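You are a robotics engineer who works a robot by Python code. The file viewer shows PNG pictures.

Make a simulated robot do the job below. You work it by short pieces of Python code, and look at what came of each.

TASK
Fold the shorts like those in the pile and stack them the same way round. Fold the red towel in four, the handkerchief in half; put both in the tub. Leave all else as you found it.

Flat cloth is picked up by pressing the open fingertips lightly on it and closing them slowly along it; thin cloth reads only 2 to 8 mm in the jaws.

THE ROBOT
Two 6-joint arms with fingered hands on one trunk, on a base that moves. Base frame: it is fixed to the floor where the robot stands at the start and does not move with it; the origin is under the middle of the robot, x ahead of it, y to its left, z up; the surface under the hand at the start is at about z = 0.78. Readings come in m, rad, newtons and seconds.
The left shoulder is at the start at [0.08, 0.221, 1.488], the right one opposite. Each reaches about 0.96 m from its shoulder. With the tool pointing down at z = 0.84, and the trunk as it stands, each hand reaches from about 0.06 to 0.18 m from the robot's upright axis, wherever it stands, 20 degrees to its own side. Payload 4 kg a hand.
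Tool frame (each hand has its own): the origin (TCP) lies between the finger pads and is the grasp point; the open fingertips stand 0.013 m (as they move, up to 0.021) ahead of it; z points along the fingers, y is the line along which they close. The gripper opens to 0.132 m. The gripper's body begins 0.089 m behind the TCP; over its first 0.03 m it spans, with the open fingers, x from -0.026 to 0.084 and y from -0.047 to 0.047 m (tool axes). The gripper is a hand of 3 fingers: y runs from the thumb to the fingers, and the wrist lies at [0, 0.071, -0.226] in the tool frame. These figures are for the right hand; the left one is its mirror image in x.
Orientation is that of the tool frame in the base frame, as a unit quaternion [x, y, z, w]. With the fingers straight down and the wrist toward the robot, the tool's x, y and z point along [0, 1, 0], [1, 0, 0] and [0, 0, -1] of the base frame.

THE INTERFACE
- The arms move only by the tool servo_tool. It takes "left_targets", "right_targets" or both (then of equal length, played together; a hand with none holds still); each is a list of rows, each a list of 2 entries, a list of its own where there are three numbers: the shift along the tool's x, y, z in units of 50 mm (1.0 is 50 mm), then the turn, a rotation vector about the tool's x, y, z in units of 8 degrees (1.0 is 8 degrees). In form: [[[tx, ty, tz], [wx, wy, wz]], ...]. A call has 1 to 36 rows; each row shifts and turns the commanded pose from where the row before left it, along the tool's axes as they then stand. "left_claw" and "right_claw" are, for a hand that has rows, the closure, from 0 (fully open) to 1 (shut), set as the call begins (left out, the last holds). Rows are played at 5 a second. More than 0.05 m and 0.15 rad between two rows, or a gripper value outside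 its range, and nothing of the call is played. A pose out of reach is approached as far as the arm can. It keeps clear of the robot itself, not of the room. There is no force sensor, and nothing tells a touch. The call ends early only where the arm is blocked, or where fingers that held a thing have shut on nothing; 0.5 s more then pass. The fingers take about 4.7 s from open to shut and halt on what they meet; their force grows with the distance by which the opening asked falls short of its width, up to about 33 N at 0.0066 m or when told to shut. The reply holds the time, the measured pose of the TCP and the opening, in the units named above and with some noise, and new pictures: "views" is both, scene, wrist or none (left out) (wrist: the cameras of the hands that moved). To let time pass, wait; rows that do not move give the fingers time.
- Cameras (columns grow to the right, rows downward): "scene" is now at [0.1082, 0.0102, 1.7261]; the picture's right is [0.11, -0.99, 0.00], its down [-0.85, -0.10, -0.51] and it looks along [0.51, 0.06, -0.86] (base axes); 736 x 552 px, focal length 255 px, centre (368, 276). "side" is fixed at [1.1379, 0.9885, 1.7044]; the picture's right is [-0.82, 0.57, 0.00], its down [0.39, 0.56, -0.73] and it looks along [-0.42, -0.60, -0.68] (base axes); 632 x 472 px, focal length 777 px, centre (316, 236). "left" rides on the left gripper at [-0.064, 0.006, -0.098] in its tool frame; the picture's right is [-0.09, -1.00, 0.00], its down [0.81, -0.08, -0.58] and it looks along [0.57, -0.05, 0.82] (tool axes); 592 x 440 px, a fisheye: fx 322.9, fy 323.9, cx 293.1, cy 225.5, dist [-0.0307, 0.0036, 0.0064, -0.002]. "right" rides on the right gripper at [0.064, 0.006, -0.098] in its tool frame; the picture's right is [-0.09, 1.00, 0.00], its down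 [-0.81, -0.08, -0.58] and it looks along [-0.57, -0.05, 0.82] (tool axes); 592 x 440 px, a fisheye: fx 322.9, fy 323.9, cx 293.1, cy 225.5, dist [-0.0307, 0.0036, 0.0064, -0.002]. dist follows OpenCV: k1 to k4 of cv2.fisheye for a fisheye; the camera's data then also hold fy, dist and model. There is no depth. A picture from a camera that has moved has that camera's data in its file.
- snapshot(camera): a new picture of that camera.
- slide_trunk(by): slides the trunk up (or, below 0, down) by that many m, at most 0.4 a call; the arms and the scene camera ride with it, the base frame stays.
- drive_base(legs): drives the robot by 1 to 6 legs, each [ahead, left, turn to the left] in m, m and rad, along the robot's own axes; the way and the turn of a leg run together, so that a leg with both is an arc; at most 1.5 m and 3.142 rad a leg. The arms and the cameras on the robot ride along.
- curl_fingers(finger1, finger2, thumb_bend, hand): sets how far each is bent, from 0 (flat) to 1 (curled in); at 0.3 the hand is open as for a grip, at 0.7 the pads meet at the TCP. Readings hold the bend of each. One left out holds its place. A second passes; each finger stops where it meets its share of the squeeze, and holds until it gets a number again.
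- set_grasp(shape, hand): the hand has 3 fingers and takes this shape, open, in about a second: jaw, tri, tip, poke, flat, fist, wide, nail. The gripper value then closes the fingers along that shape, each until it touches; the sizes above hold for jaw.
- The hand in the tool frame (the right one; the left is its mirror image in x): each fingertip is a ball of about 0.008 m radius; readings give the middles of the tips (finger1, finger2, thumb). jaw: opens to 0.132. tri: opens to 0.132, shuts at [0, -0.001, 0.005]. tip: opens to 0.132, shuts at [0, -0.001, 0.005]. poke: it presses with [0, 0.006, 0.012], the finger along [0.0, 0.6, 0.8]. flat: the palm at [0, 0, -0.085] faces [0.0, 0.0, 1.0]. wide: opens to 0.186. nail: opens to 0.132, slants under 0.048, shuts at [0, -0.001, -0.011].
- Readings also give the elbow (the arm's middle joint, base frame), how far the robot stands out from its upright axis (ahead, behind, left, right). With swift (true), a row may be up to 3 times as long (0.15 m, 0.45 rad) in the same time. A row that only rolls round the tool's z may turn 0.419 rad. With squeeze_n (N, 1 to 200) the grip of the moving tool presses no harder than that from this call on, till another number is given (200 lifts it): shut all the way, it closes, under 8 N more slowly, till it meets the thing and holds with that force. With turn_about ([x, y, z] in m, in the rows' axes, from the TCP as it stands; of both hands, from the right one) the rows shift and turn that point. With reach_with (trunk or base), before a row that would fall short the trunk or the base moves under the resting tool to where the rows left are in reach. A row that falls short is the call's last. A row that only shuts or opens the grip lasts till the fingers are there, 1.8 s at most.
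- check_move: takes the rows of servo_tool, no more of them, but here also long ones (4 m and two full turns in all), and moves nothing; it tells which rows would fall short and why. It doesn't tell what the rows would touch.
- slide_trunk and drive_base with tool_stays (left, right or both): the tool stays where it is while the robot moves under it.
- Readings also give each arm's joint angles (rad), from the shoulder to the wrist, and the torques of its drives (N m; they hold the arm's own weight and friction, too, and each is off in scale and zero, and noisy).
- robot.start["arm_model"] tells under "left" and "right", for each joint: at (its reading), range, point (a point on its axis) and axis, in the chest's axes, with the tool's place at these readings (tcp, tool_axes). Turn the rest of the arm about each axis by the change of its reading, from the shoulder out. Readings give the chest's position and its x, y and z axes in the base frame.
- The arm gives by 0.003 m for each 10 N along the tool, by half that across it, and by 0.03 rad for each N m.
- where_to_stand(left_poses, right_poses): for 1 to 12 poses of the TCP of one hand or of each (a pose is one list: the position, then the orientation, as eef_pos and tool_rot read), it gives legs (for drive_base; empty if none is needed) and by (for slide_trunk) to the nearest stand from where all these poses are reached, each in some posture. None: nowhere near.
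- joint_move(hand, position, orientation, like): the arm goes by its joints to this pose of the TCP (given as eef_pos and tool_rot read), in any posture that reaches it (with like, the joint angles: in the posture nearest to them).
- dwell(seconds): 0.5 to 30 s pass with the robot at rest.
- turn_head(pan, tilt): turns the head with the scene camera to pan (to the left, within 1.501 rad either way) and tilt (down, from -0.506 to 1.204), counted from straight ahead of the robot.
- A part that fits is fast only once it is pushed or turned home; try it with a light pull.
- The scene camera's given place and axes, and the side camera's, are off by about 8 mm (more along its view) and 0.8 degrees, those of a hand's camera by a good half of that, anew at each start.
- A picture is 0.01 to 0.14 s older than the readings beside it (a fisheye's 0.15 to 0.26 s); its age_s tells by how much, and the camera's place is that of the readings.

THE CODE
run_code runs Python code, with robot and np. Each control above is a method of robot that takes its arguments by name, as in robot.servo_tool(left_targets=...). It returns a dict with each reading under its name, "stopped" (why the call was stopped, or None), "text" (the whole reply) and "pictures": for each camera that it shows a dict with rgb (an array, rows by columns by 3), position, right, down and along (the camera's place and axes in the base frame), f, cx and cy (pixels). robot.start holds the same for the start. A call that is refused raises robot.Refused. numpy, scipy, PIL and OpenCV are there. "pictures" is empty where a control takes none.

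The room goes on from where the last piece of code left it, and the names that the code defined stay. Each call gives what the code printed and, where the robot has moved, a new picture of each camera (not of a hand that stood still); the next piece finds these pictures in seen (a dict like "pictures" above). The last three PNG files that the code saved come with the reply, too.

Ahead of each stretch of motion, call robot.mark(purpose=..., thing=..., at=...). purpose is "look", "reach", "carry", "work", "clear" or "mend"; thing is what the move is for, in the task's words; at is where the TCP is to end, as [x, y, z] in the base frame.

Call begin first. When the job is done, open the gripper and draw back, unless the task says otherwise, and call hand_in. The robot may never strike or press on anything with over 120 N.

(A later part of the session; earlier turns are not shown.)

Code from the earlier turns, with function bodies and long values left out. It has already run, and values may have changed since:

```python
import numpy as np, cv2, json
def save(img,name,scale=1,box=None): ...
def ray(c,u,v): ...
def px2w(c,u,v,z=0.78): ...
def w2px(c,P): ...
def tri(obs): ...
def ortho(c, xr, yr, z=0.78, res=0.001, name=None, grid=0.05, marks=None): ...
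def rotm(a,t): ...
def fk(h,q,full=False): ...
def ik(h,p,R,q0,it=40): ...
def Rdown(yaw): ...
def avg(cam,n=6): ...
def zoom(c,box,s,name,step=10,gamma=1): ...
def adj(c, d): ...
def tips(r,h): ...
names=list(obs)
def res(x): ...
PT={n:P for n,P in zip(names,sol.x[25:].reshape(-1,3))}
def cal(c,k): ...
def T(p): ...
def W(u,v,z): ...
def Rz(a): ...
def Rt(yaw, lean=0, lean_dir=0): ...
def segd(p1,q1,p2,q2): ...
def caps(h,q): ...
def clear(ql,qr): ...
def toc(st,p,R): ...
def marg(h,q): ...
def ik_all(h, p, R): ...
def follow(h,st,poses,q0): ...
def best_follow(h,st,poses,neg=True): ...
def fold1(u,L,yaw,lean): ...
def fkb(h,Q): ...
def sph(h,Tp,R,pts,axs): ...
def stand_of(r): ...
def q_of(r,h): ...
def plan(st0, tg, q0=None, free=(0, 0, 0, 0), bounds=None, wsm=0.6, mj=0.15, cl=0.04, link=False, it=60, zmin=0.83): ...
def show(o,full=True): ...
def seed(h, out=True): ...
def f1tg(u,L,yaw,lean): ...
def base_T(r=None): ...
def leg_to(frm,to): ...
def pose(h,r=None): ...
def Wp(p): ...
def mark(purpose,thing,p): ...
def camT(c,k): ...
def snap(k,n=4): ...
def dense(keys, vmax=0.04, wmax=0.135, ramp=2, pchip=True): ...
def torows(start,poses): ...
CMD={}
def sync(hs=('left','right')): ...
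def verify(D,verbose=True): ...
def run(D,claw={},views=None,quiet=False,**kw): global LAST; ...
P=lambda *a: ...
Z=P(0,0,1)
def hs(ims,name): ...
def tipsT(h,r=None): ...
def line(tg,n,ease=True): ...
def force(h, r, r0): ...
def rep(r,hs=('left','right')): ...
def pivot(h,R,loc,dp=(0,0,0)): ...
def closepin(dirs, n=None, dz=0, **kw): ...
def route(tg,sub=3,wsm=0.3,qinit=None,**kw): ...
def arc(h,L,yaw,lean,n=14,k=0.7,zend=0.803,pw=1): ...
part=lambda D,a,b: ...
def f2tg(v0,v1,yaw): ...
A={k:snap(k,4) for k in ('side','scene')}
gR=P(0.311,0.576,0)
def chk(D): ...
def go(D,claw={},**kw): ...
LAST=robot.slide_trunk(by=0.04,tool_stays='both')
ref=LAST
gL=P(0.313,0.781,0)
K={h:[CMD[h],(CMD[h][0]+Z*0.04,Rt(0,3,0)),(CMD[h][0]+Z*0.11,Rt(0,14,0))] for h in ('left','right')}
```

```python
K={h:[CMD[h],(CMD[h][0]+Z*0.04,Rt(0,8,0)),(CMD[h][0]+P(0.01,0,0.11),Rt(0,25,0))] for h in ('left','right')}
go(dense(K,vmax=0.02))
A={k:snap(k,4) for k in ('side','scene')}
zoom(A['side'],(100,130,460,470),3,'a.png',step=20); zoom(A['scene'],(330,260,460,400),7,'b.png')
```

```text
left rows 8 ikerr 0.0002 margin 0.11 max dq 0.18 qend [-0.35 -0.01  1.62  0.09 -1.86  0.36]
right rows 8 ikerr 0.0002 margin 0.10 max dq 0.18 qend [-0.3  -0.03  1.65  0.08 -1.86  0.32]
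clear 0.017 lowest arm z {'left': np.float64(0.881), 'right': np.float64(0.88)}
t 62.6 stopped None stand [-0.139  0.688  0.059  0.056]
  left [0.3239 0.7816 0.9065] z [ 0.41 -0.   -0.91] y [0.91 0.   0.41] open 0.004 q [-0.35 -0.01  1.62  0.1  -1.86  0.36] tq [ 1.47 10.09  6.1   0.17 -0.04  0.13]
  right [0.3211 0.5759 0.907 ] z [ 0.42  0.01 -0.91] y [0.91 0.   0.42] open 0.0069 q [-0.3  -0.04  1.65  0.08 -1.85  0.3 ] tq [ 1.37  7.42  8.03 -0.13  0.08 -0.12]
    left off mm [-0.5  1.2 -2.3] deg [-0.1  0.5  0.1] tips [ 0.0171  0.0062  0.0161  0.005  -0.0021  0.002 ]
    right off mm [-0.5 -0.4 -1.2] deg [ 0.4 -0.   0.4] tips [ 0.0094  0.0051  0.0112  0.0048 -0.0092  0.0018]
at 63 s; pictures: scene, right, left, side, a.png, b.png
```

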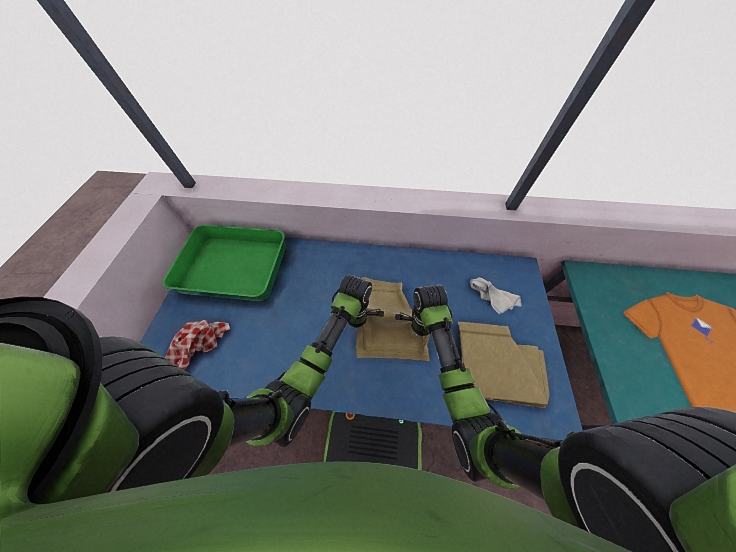

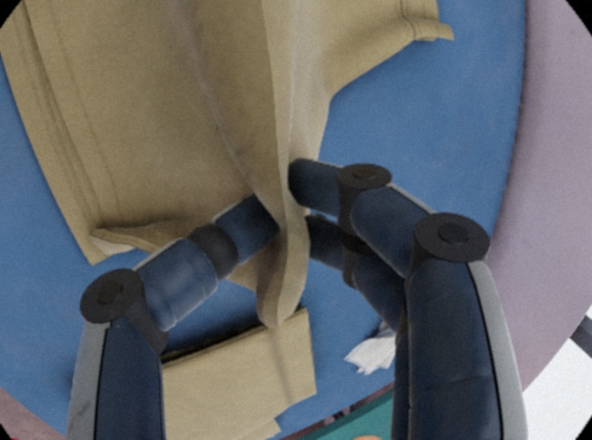

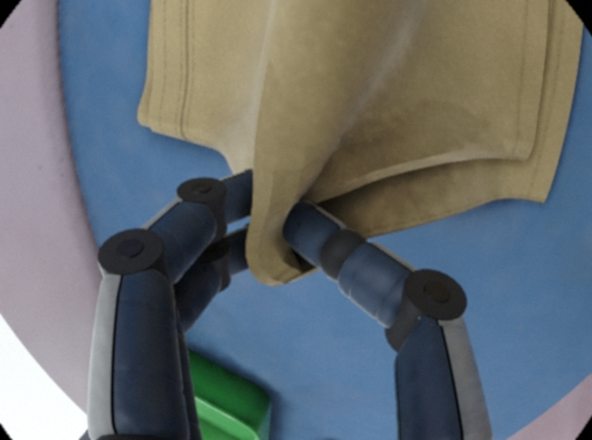

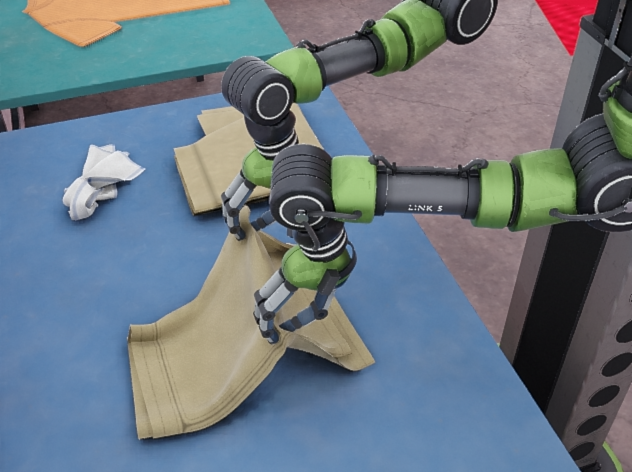

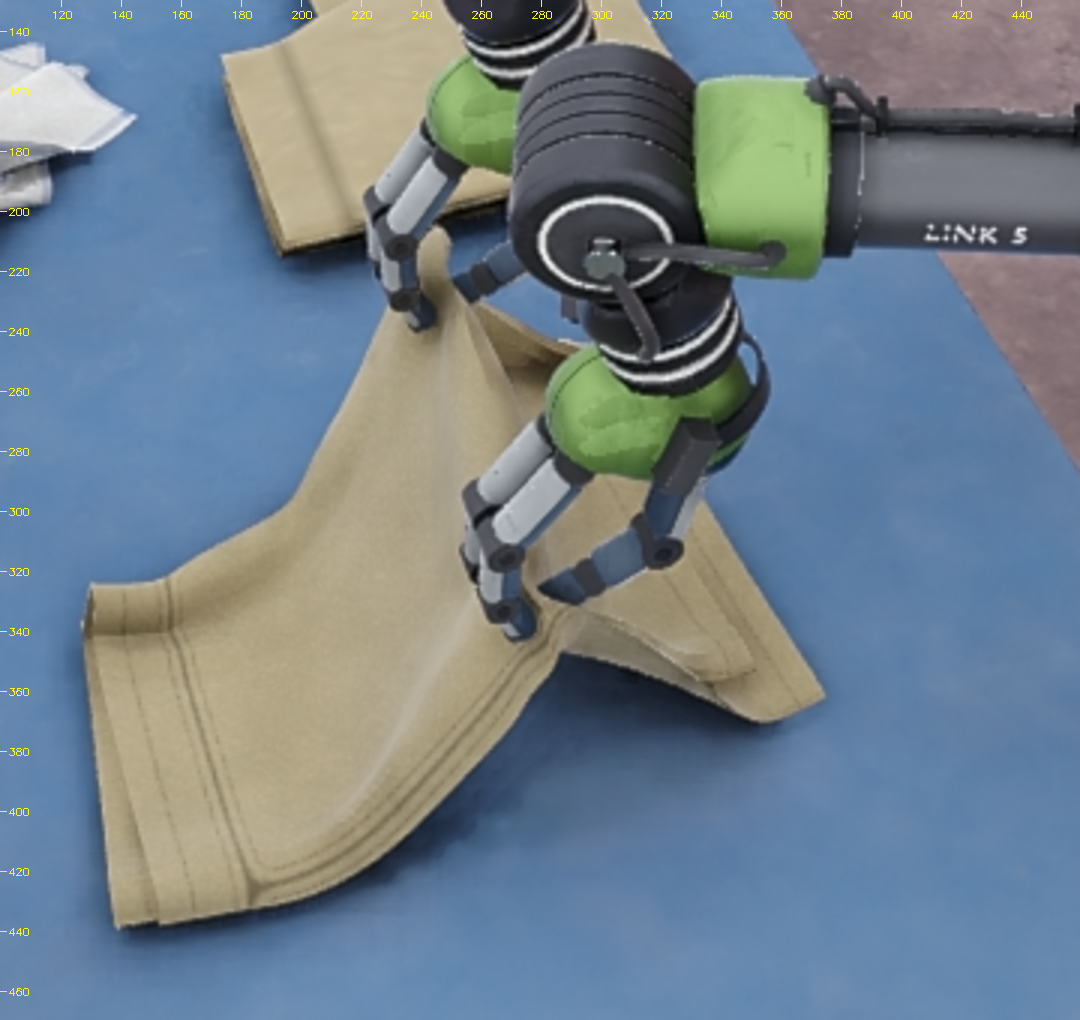

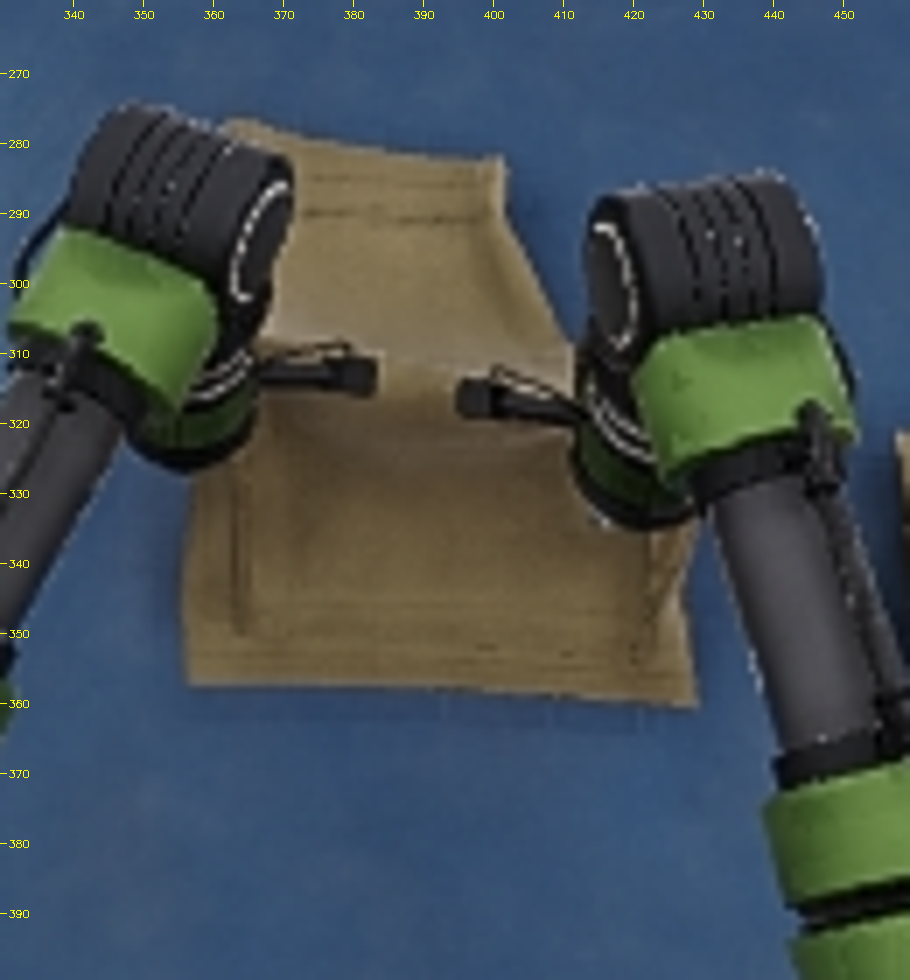

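```python
K=route({h:[(CMD[h][0]+P(0.05,0,0.11),Rt(0,42,0),(5,8,8)),(P(0.46,CMD[h][0][1]-0.0,1.125),Rt(0,50,0),(8,8,8))] for h in ('left','right')},sub=2,cl=0.01,mj=0.1)
go(dense(K,vmax=0.025))
A={k:snap(k,4) for k in ('side','scene')}
ortho(A['scene'],(0.0,0.7),(0.0,0.5),z=0.807,res=0.0007,name='a.png',marks=[T(PT[n]) for n in names[7:]])
zoom(A['side'],(40,60,400,440),3,'b.png',step=20)
```

```text
left plan err 0.0001 rot dev [1. 0. 0.] end dev [-1. -0. -0.]
right plan err 0.0001 rot dev [2. 0. 0.] end dev [-2.  0.  0.]
left rows 13 ikerr 0.0001 margin 0.09 max dq 0.06 qend [-0.32  0.16  1.95 -0.06 -1.92  0.29]
right rows 13 ikerr 0.0001 margin 0.09 max dq 0.06 qend [-0.27  0.14  1.97 -0.05 -1.92  0.25]
clear 0.018 lowest arm z {'left': np.float64(0.979), 'right': np.float64(0.978)}
t 66.6 stopped None stand [-0.138  0.688  0.059  0.056]
  left [0.4598 0.7816 1.1219] z [ 0.78 -0.   -0.63] y [ 0.63 -0.    0.78] open 0.004 q [-0.32  0.15  1.95 -0.06 -1.92  0.29] tq [ 3.54 15.41  6.39 -0.06  0.39  0.13]
  right [0.4592 0.5753 1.1232] z [ 0.79  0.01 -0.62] y [ 0.62 -0.01  0.79] open 0.0073 q [-0.27  0.13  1.98 -0.05 -1.9   0.24] tq [ 1.22 10.92  8.29 -0.27  0.64 -0.07]
    left off mm [-0.2  1.2 -3.1] deg [ 0.2  0.5 -0.1] tips [ 0.017   0.0065  0.0173  0.005  -0.0004  0.0026]
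    right off mm [-0.8 -1.  -1.8] deg [ 0.4 -0.3  0.3] tips [ 0.0094  0.0051  0.0112  0.0048 -0.0085  0.001 ]
at 67 s; pictures: scene, right, left, side, a.png, b.png
```

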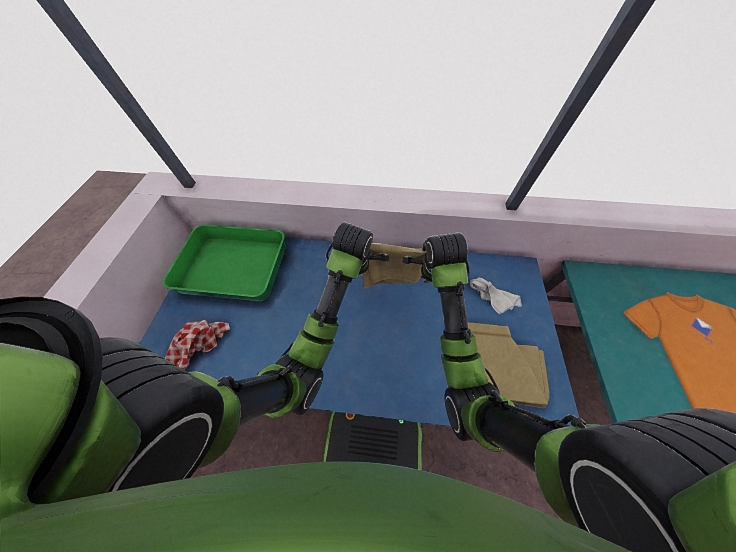

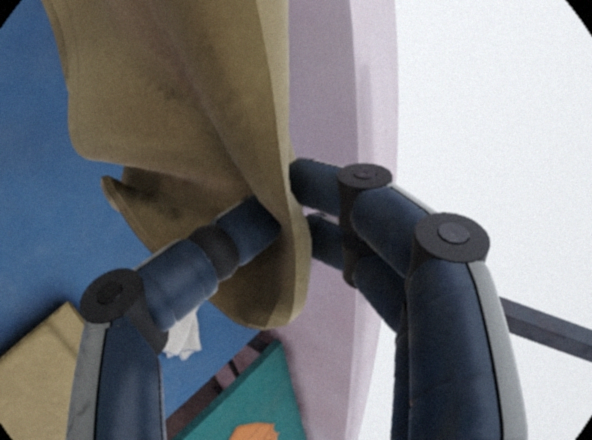

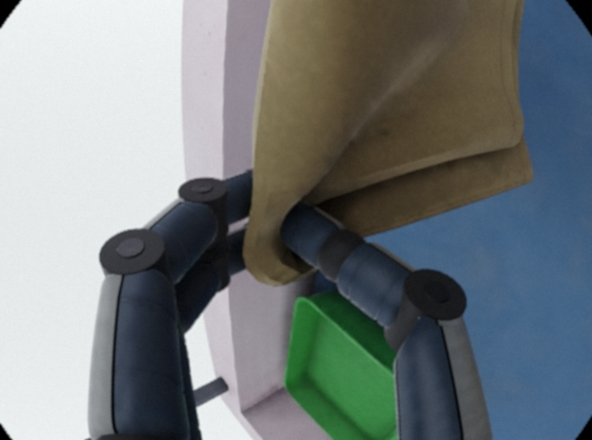

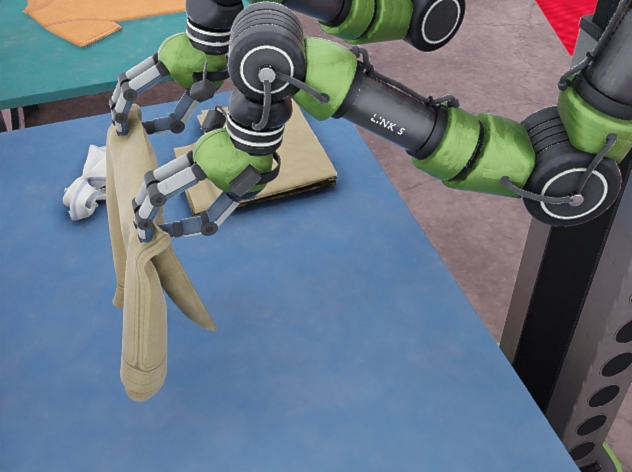

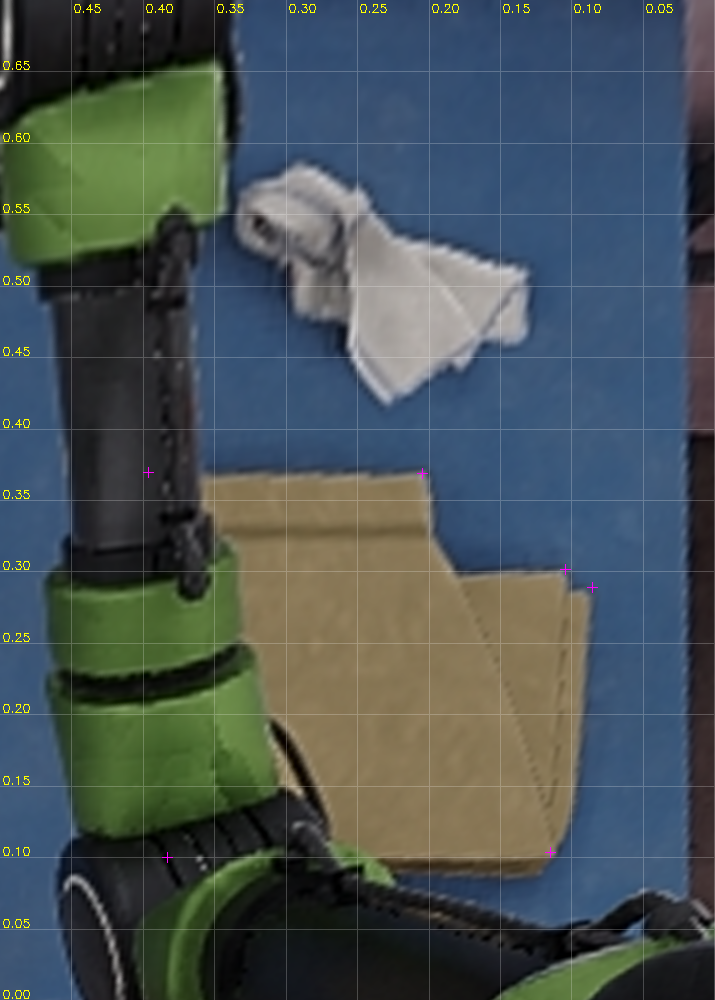

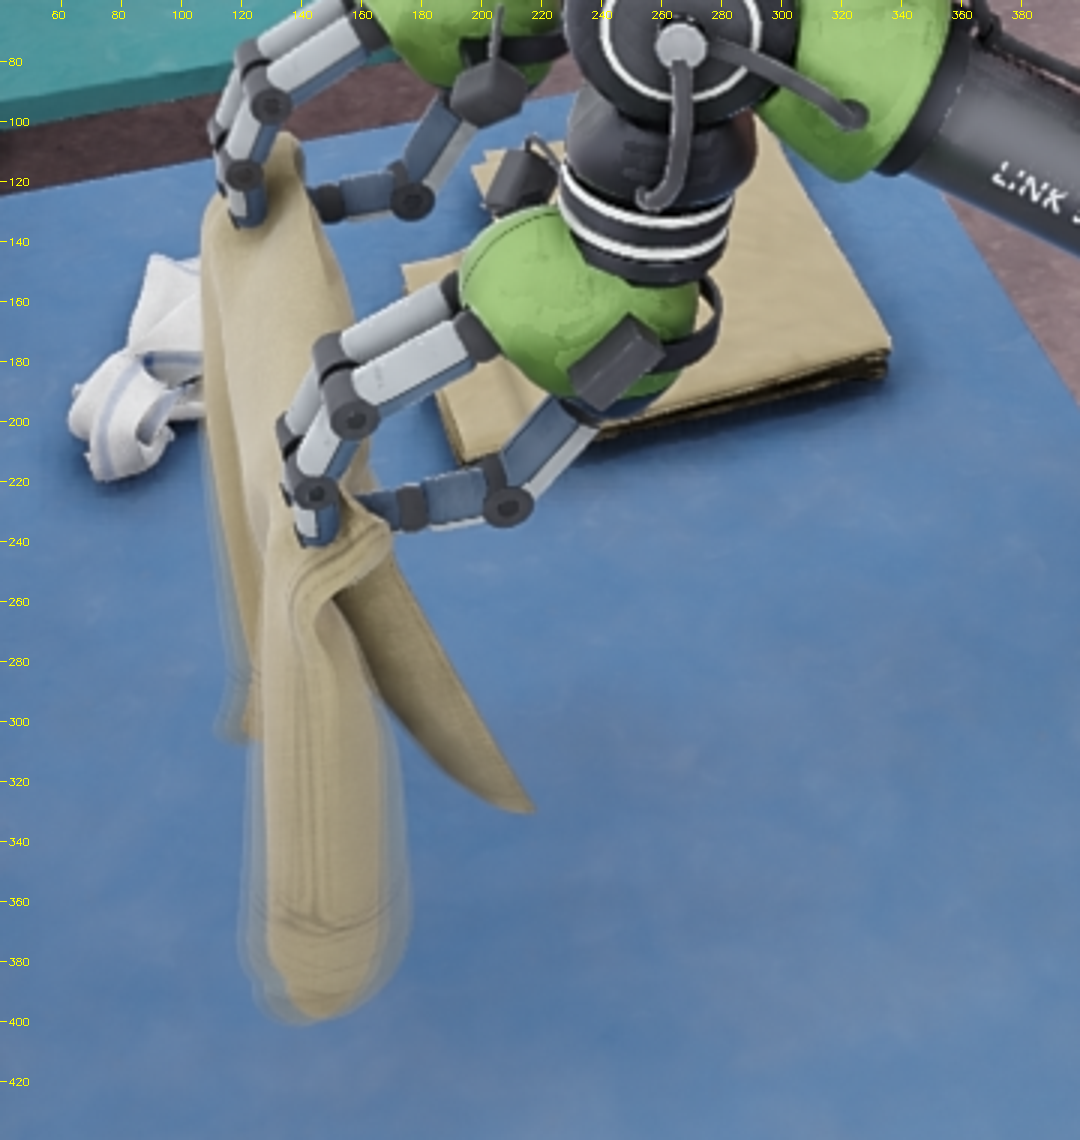

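```python
print(tri([(A['side'],217,330),(snap('left',1),531,181)]))
mark('carry','shorts',P(0.34,0.21,1.12))
LAST=robot.drive_base(legs=[leg_to(base_T(),[-0.235,0.32,0])]); rep(LAST); sync()
```

```text
(array([0.409 , 0.7789, 0.9344]), [np.float64(0.0008929718619429979), np.float64(0.0008929718619430782)])
t 70.6 stopped None stand [-0.226  0.309  0.268  0.056]
  left [0.3717 0.4054 1.1221] z [ 0.78  0.   -0.63] y [0.63 0.   0.78] open 0.004 q [-0.32  0.15  1.95 -0.06 -1.92  0.29] tq [ 3.01 16.24  5.8  -0.17  0.44  0.19]
  right [0.3718 0.1989 1.1237] z [ 0.79  0.01 -0.62] y [ 0.62 -0.    0.79] open 0.0073 q [-0.26  0.13  1.98 -0.05 -1.91  0.24] tq [ 0.74 12.08  8.36 -0.25  0.75 -0.11]
at 71 s; pictures: scene, right, left, side
```

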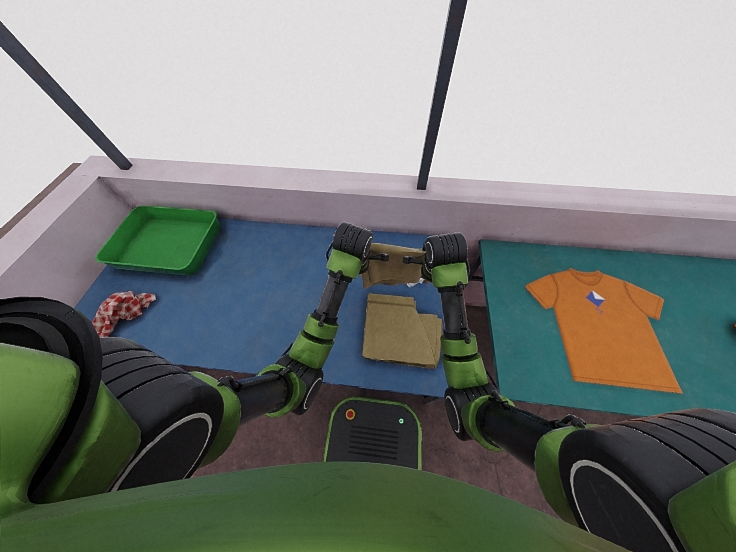

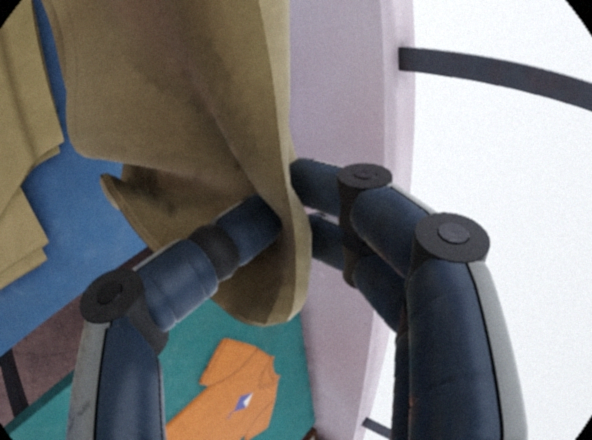

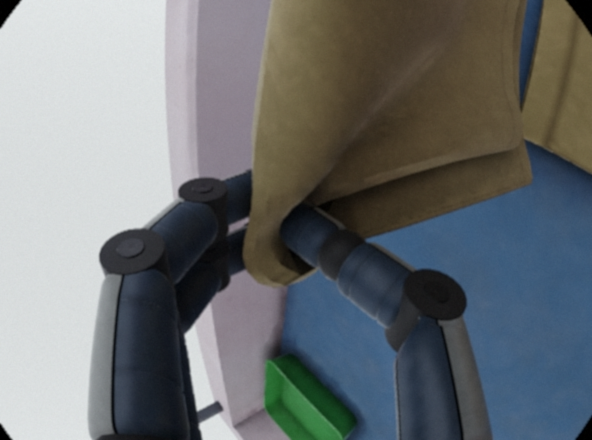

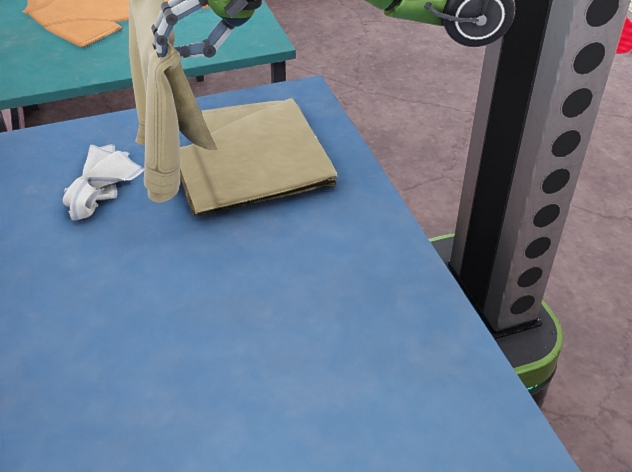

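```python
vv={'left':0.345,'right':0.139}
way=[(0.415,1.08,50),(0.408,1.04,50),(0.385,1.0,48),(0.31,0.975,48),(0.245,0.93,47),(0.18,0.88,46),(0.129,0.834,45)]
KL=route({h:[(P(u,vv[h],z),Rt(0,t,0),(6,8,8)) for u,z,t in way] for h in vv},sub=1,cl=0.01,mj=0.1)
for h in KL: KL[h].insert(1,((KL[h][0][0]+KL[h][1][0])/2+P(0,0,0.015),KL[h][1][1]))
DL=dense(KL,vmax=0.018); verify(DL); print(chk(DL))
i=int(np.argmin([abs(p[0]-0.27)+abs(p[2]-0.95) for p,R in DL['left']]))+1; print(i,len(DL['left']))
mark('carry','shorts',KL['right'][-1][0])
go(part(DL,0,i))
A={k:snap(k,3) for k in ('side','scene')}
zoom(A['side'],(40,20,360,260),4,'b.png',step=20)
```

```text
left plan err 0.0001 rot dev [0. 0. 0.] end dev [ 0. -0.  0.]
right plan err 0.0 rot dev [0. 0. 0.] end dev [ 0.  0. -0.]
left rows 29 ikerr 0.0001 margin 0.32 max dq 0.07 qend [-0.84 -0.29  1.59 -0.06 -1.25  0.86]
right rows 29 ikerr 0.0002 margin 0.30 max dq 0.05 qend [-0.28 -0.48  1.72 -0.03 -1.16  0.3 ]
clear 0.021 lowest arm z {'left': np.float64(0.876), 'right': np.float64(0.876)}
True
18 29
left rows 18 ikerr 0.0001 margin 0.18 max dq 0.07 qend [-0.56 -0.08  1.73 -0.07 -1.54  0.56]
right rows 18 ikerr 0.0002 margin 0.16 max dq 0.05 qend [-0.16 -0.22  1.86 -0.02 -1.51  0.16]
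clear 0.021 lowest arm z {'left': np.float64(0.986), 'right': np.float64(0.986)}
t 77.9 stopped None stand [-0.228  0.311  0.281  0.056]
  left [0.268  0.3457 0.9475] z [ 0.74 -0.01 -0.67] y [0.67 0.   0.74] open 0.004 q [-0.56 -0.08  1.72 -0.07 -1.52  0.55] tq [ 3.76 10.34  5.71 -0.04  0.17  0.09]
  right [0.2682 0.1404 0.9487] z [ 0.74 -0.   -0.67] y [0.67 0.   0.74] open 0.0073 q [-0.16 -0.22  1.85 -0.03 -1.5   0.17] tq [ 1.45  5.52  8.22 -0.2   0.37 -0.04]
    left off mm [-0.4  0.7 -0.4] deg [-0.3 -0.2 -0.2] tips [ 0.017   0.0065  0.0173  0.005  -0.0004  0.0026]
    right off mm [-0.1  1.4  0.8] deg [-0.2 -0.3  0. ] tips [ 0.0094  0.0051  0.0112  0.0048 -0.0085  0.001 ]
at 78 s; pictures: scene, right, left, side, b.png
```

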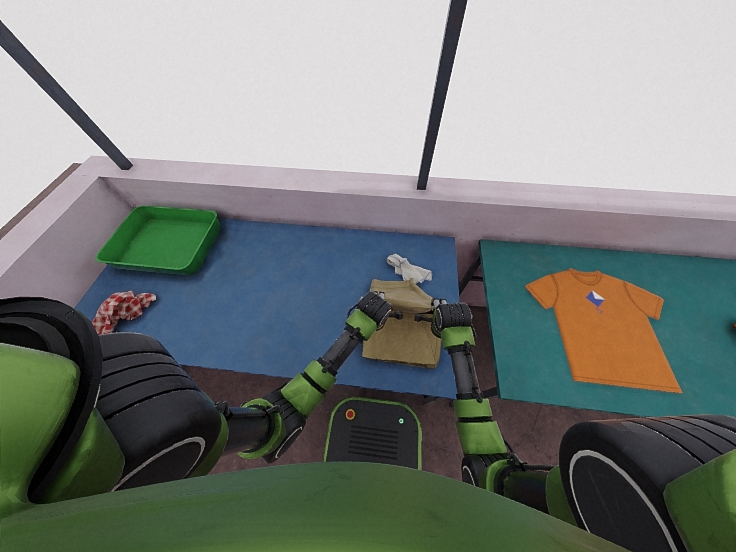

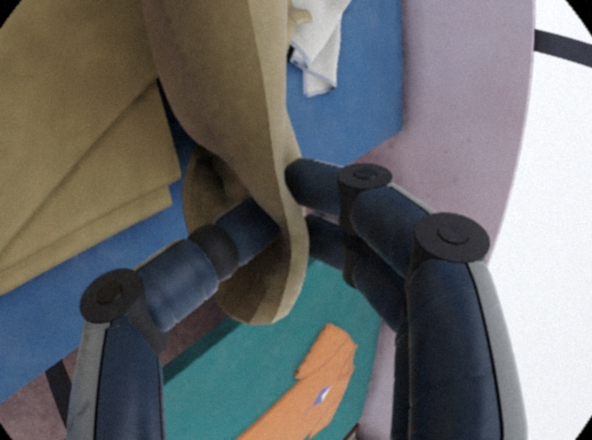

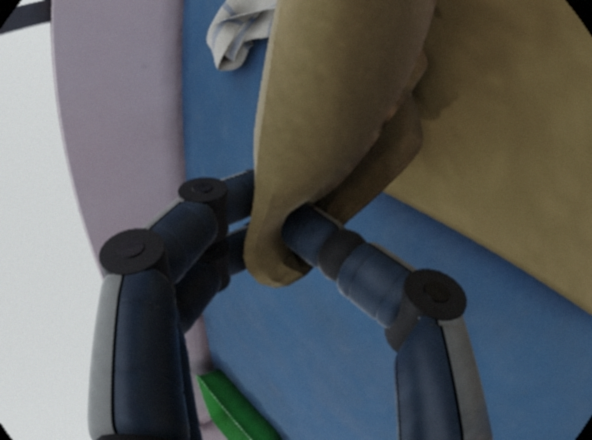

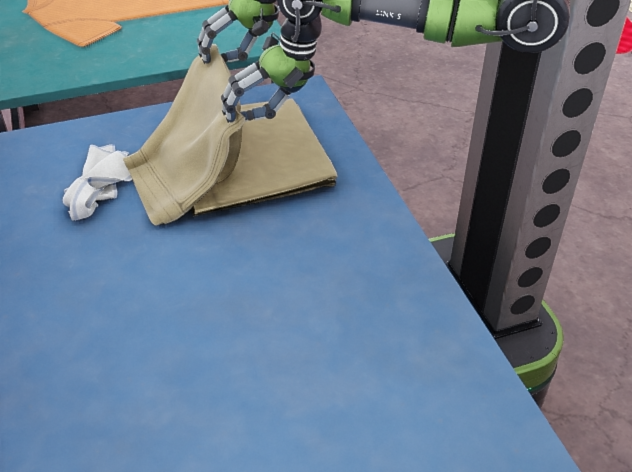

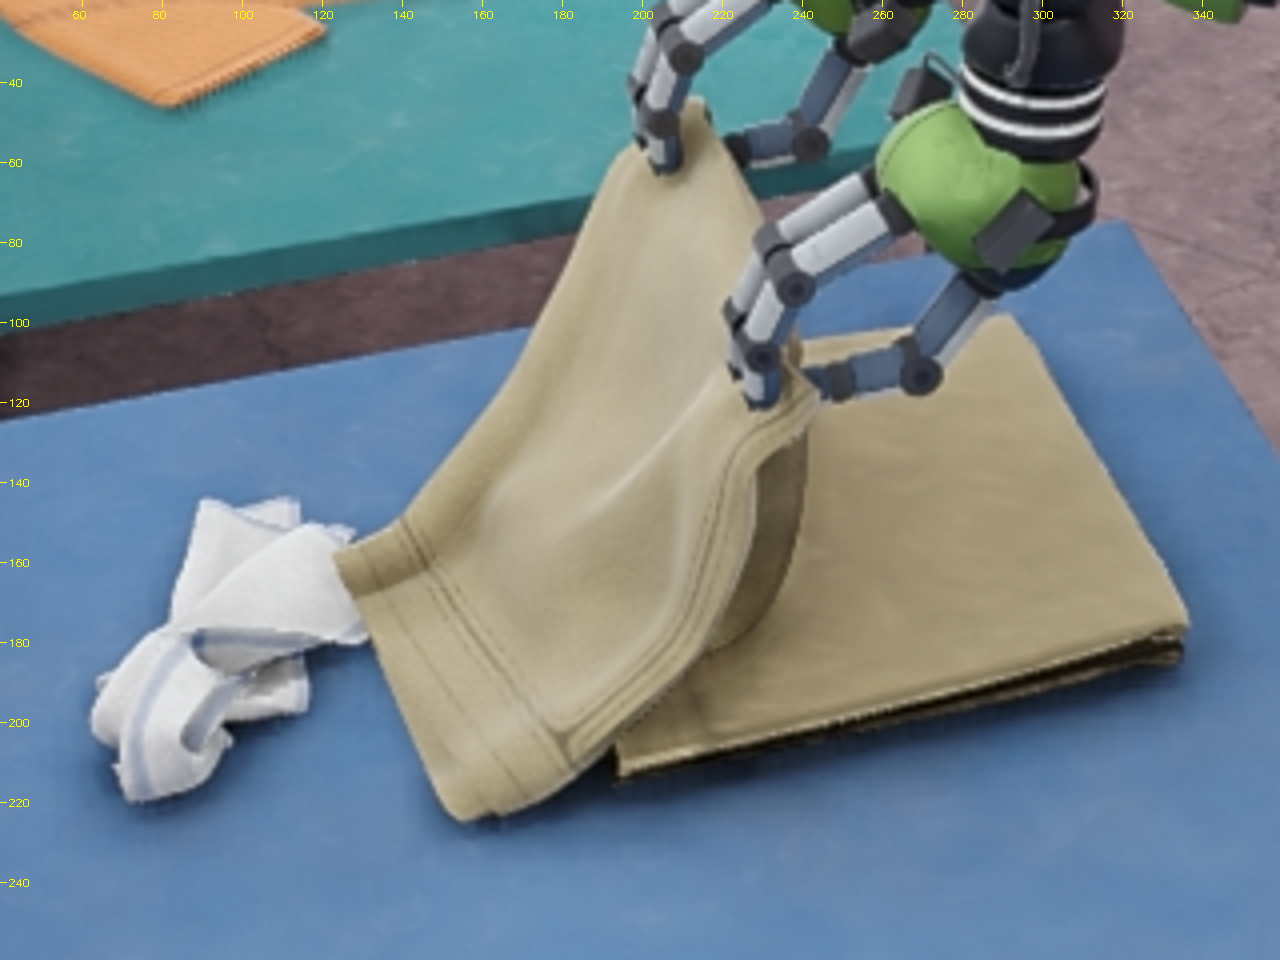

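```python
go(part(DL,i,99))
A={k:snap(k,3) for k in ('side','scene')}
mkp=[T(PT[n]) for n in names[7:]]
hs([ortho(A['side'],(0.0,0.5),(0.0,0.5),z=0.82,res=0.0007,marks=mkp),ortho(A['scene'],(0.0,0.5),(0.0,0.5),z=0.82,res=0.0007,marks=mkp)],'a.png')
zoom(A['side'],(120,50,380,240),5,'b.png',step=20)
```

```text
left rows 11 ikerr 0.0000 margin 0.55 max dq 0.03 qend [-0.84 -0.28  1.58 -0.06 -1.24  0.85]
right rows 11 ikerr 0.0000 margin 0.58 max dq 0.04 qend [-0.28 -0.47  1.71 -0.03 -1.16  0.29]
clear 0.020 lowest arm z {'left': np.float64(0.874), 'right': np.float64(0.874)}
t 81.0 stopped None stand [-0.228  0.311  0.281  0.056]
  left [0.1291 0.346  0.8342] z [ 0.71 -0.   -0.71] y [0.71 0.01 0.71] open 0.004 q [-0.84 -0.28  1.58 -0.07 -1.23  0.86] tq [ 1.65  1.03  5.25  0.35 -0.04  0.21]
  right [0.1291 0.1401 0.8342] z [ 0.71  0.   -0.71] y [0.71 0.   0.71] open 0.0073 q [-0.28 -0.47  1.71 -0.03 -1.15  0.3 ] tq [-0.04 -1.75  6.34  0.04  0.05 -0.08]
    left off mm [0.1 1.  0.2] deg [-0.3 -0.2  0.2] tips [ 0.0185  0.0063  0.0173  0.005  -0.0004  0.0026]
    right off mm [0.1 1.1 0.2] deg [-0.   0.1  0. ] tips [ 0.0094  0.0051  0.0112  0.0048 -0.0085  0.001 ]
at 82 s; pictures: scene, right, left, side, a.png, b.png
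```

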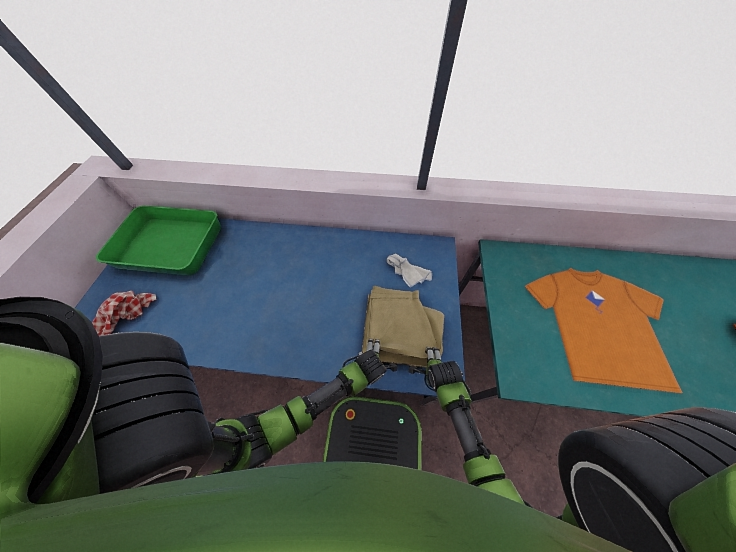

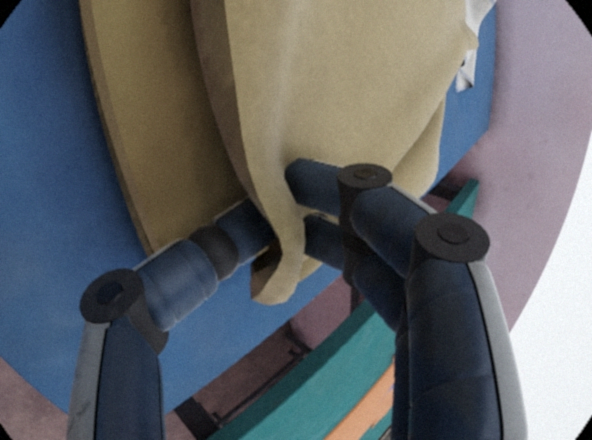

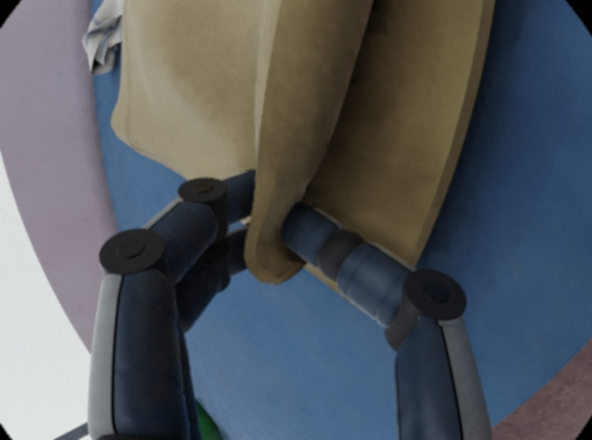

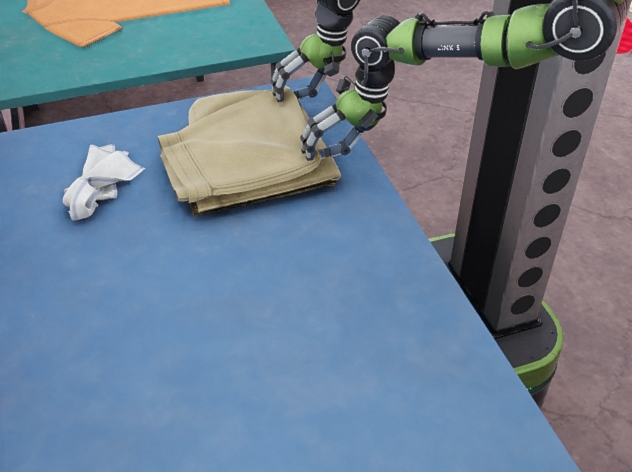

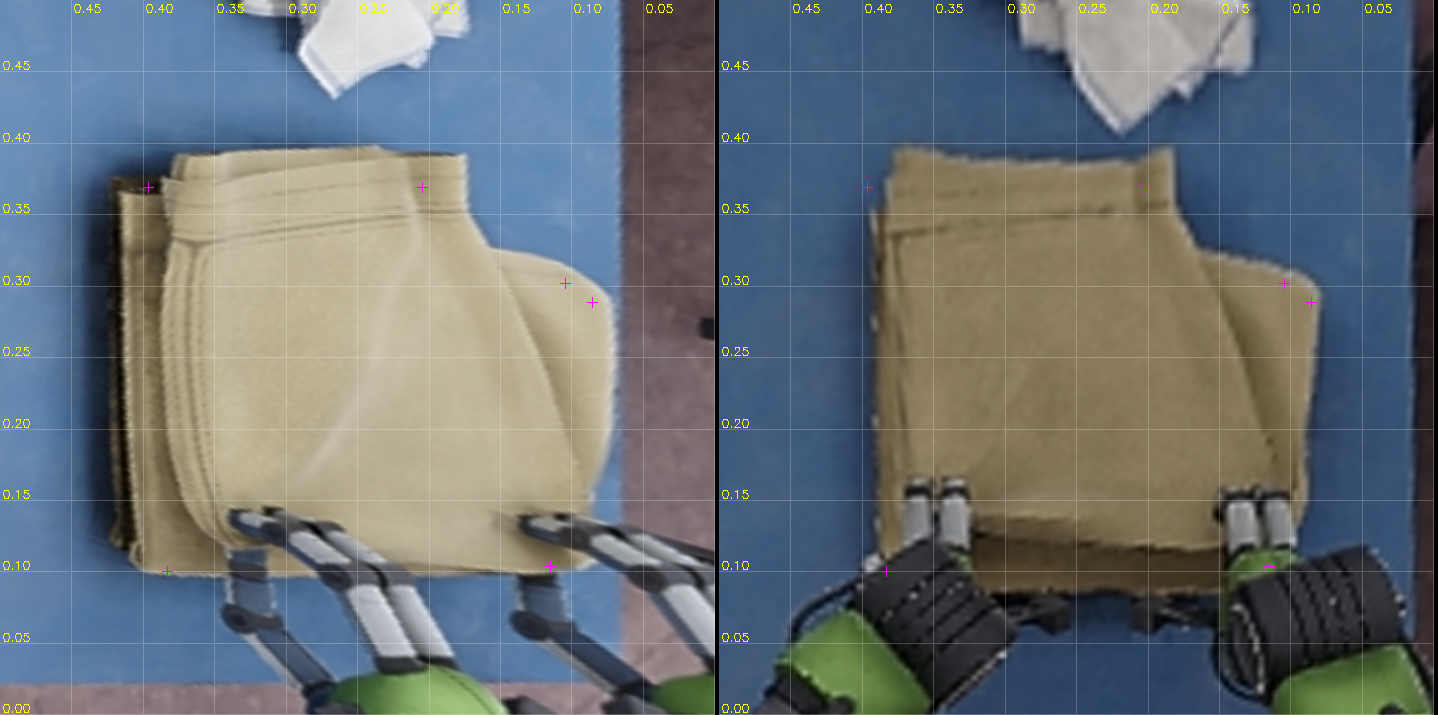

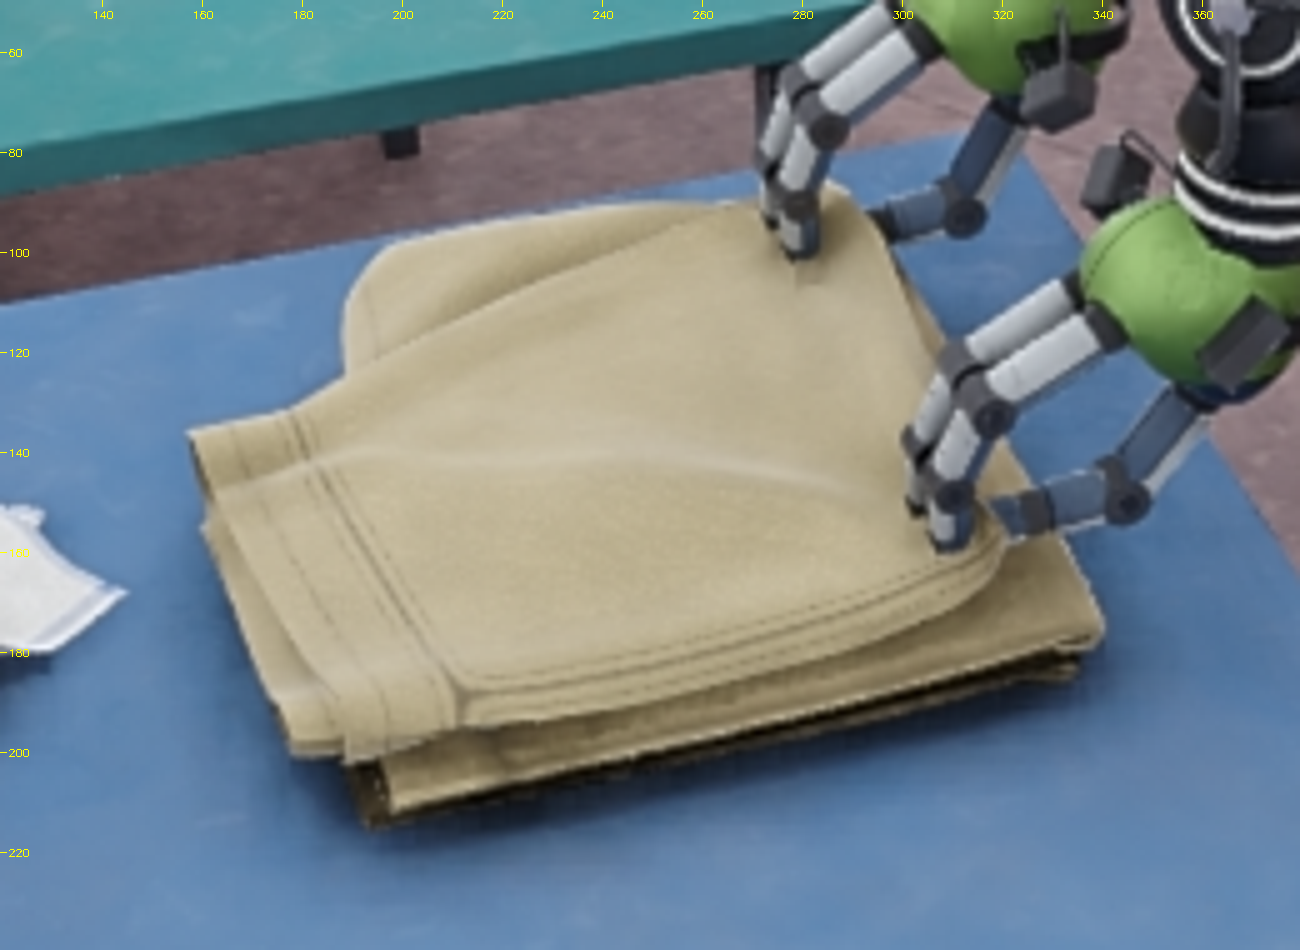

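```python
go(line({h:(CMD[h][0]+P(-0.015,0.005,0.0),None) for h in vv},3))
mark('clear','shorts',CMD['right'][0]+P(-0.06,0,0.06))
K={h:[CMD[h],(CMD[h][0]+P(0.002,0,0.004),CMD[h][1]),(CMD[h][0]+P(-0.004,0,0.009),CMD[h][1]),(CMD[h][0]+P(-0.045,0,0.018),CMD[h][1]),(CMD[h][0]+P(-0.06,0,0.06),CMD[h][1])] for h in vv}
go(dense(K,vmax=[0.0015,0.003,0.015,0.02],ramp=1),{'left':0.7,'right':0.7})
A={k:snap(k,3) for k in ('side','scene')}
hs([ortho(A['side'],(0.0,0.5),(0.0,0.5),z=0.82,res=0.0007,marks=mkp),ortho(A['scene'],(0.0,0.5),(0.0,0.5),z=0.82,res=0.0007,marks=mkp)],'a.png')
zoom(A['side'],(120,50,380,240),5,'b.png',step=20)
```

```text
left rows 3 ikerr 0.0001 margin 0.77 max dq 0.02 qend [-0.87 -0.31  1.6  -0.07 -1.24  0.89]
right rows 3 ikerr 0.0002 margin 0.65 max dq 0.02 qend [-0.33 -0.5   1.72 -0.03 -1.15  0.35]
clear 0.020 lowest arm z {'left': np.float64(0.874), 'right': np.float64(0.874)}
t 82.6 stopped None stand [-0.228  0.311  0.279  0.056]
  left [0.1143 0.3513 0.8336] z [ 0.71 -0.   -0.71] y [0.71 0.01 0.71] open 0.004 q [-0.87 -0.32  1.6  -0.07 -1.22  0.89] tq [ 2.37 -0.13  5.49  0.26 -0.18  0.07]
  right [0.114  0.1451 0.8347] z [ 0.71 -0.   -0.71] y [ 0.71 -0.    0.71] open 0.0073 q [-0.34 -0.5   1.72 -0.03 -1.14  0.36] tq [-0.12 -1.1   6.59 -0.13  0.21 -0.08]
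    left off mm [ 0.3  1.3 -0.4] deg [-0.3 -0.2  0.2] tips [ 0.0185  0.0063  0.0173  0.005  -0.0004  0.0026]
    right off mm [0.  1.1 0.7] deg [-0.   0.  -0.2] tips [ 0.0094  0.0051  0.0112  0.0048 -0.0085  0.001 ]
left rows 12 ikerr 0.0002 margin 0.54 max dq 0.08 qend [-1.09 -0.45  1.88 -0.07 -1.39  1.1 ]
right rows 12 ikerr 0.0002 margin 0.42 max dq 0.08 qend [-0.52 -0.7   2.   -0.04 -1.23  0.53]
clear 0.021 lowest arm z {'left': np.float64(0.874), 'right': np.float64(0.874)}
t 86.4 stopped None stand [-0.229  0.311  0.281  0.056]
  left [0.055  0.3514 0.8932] z [ 0.71 -0.   -0.71] y [0.71 0.01 0.71] open 0.0409 q [-1.09 -0.45  1.88 -0.08 -1.38  1.1 ] tq [ 2.99 -0.24  5.25 -0.03  0.17  0.07]
  right [0.0542 0.1459 0.8938] z [ 0.71  0.   -0.71] y [0.71 0.   0.71] open 0.0396 q [-0.53 -0.7   2.   -0.05 -1.23  0.55] tq [ 1.   -3.25  7.46 -0.14  0.23 -0.17]
    left off mm [ 1.   1.4 -0.8] deg [-0.3 -0.2  0.2] tips [ 0.0281  0.0047  0.0278  0.0052 -0.0288  0.0039]
    right off mm [ 0.2  1.9 -0.2] deg [-0.   0.1  0. ] tips [ 0.0282  0.0054  0.0282  0.0052 -0.0295  0.0046]
at 86 s; pictures: scene, right, left, side, a.png, b.png
```

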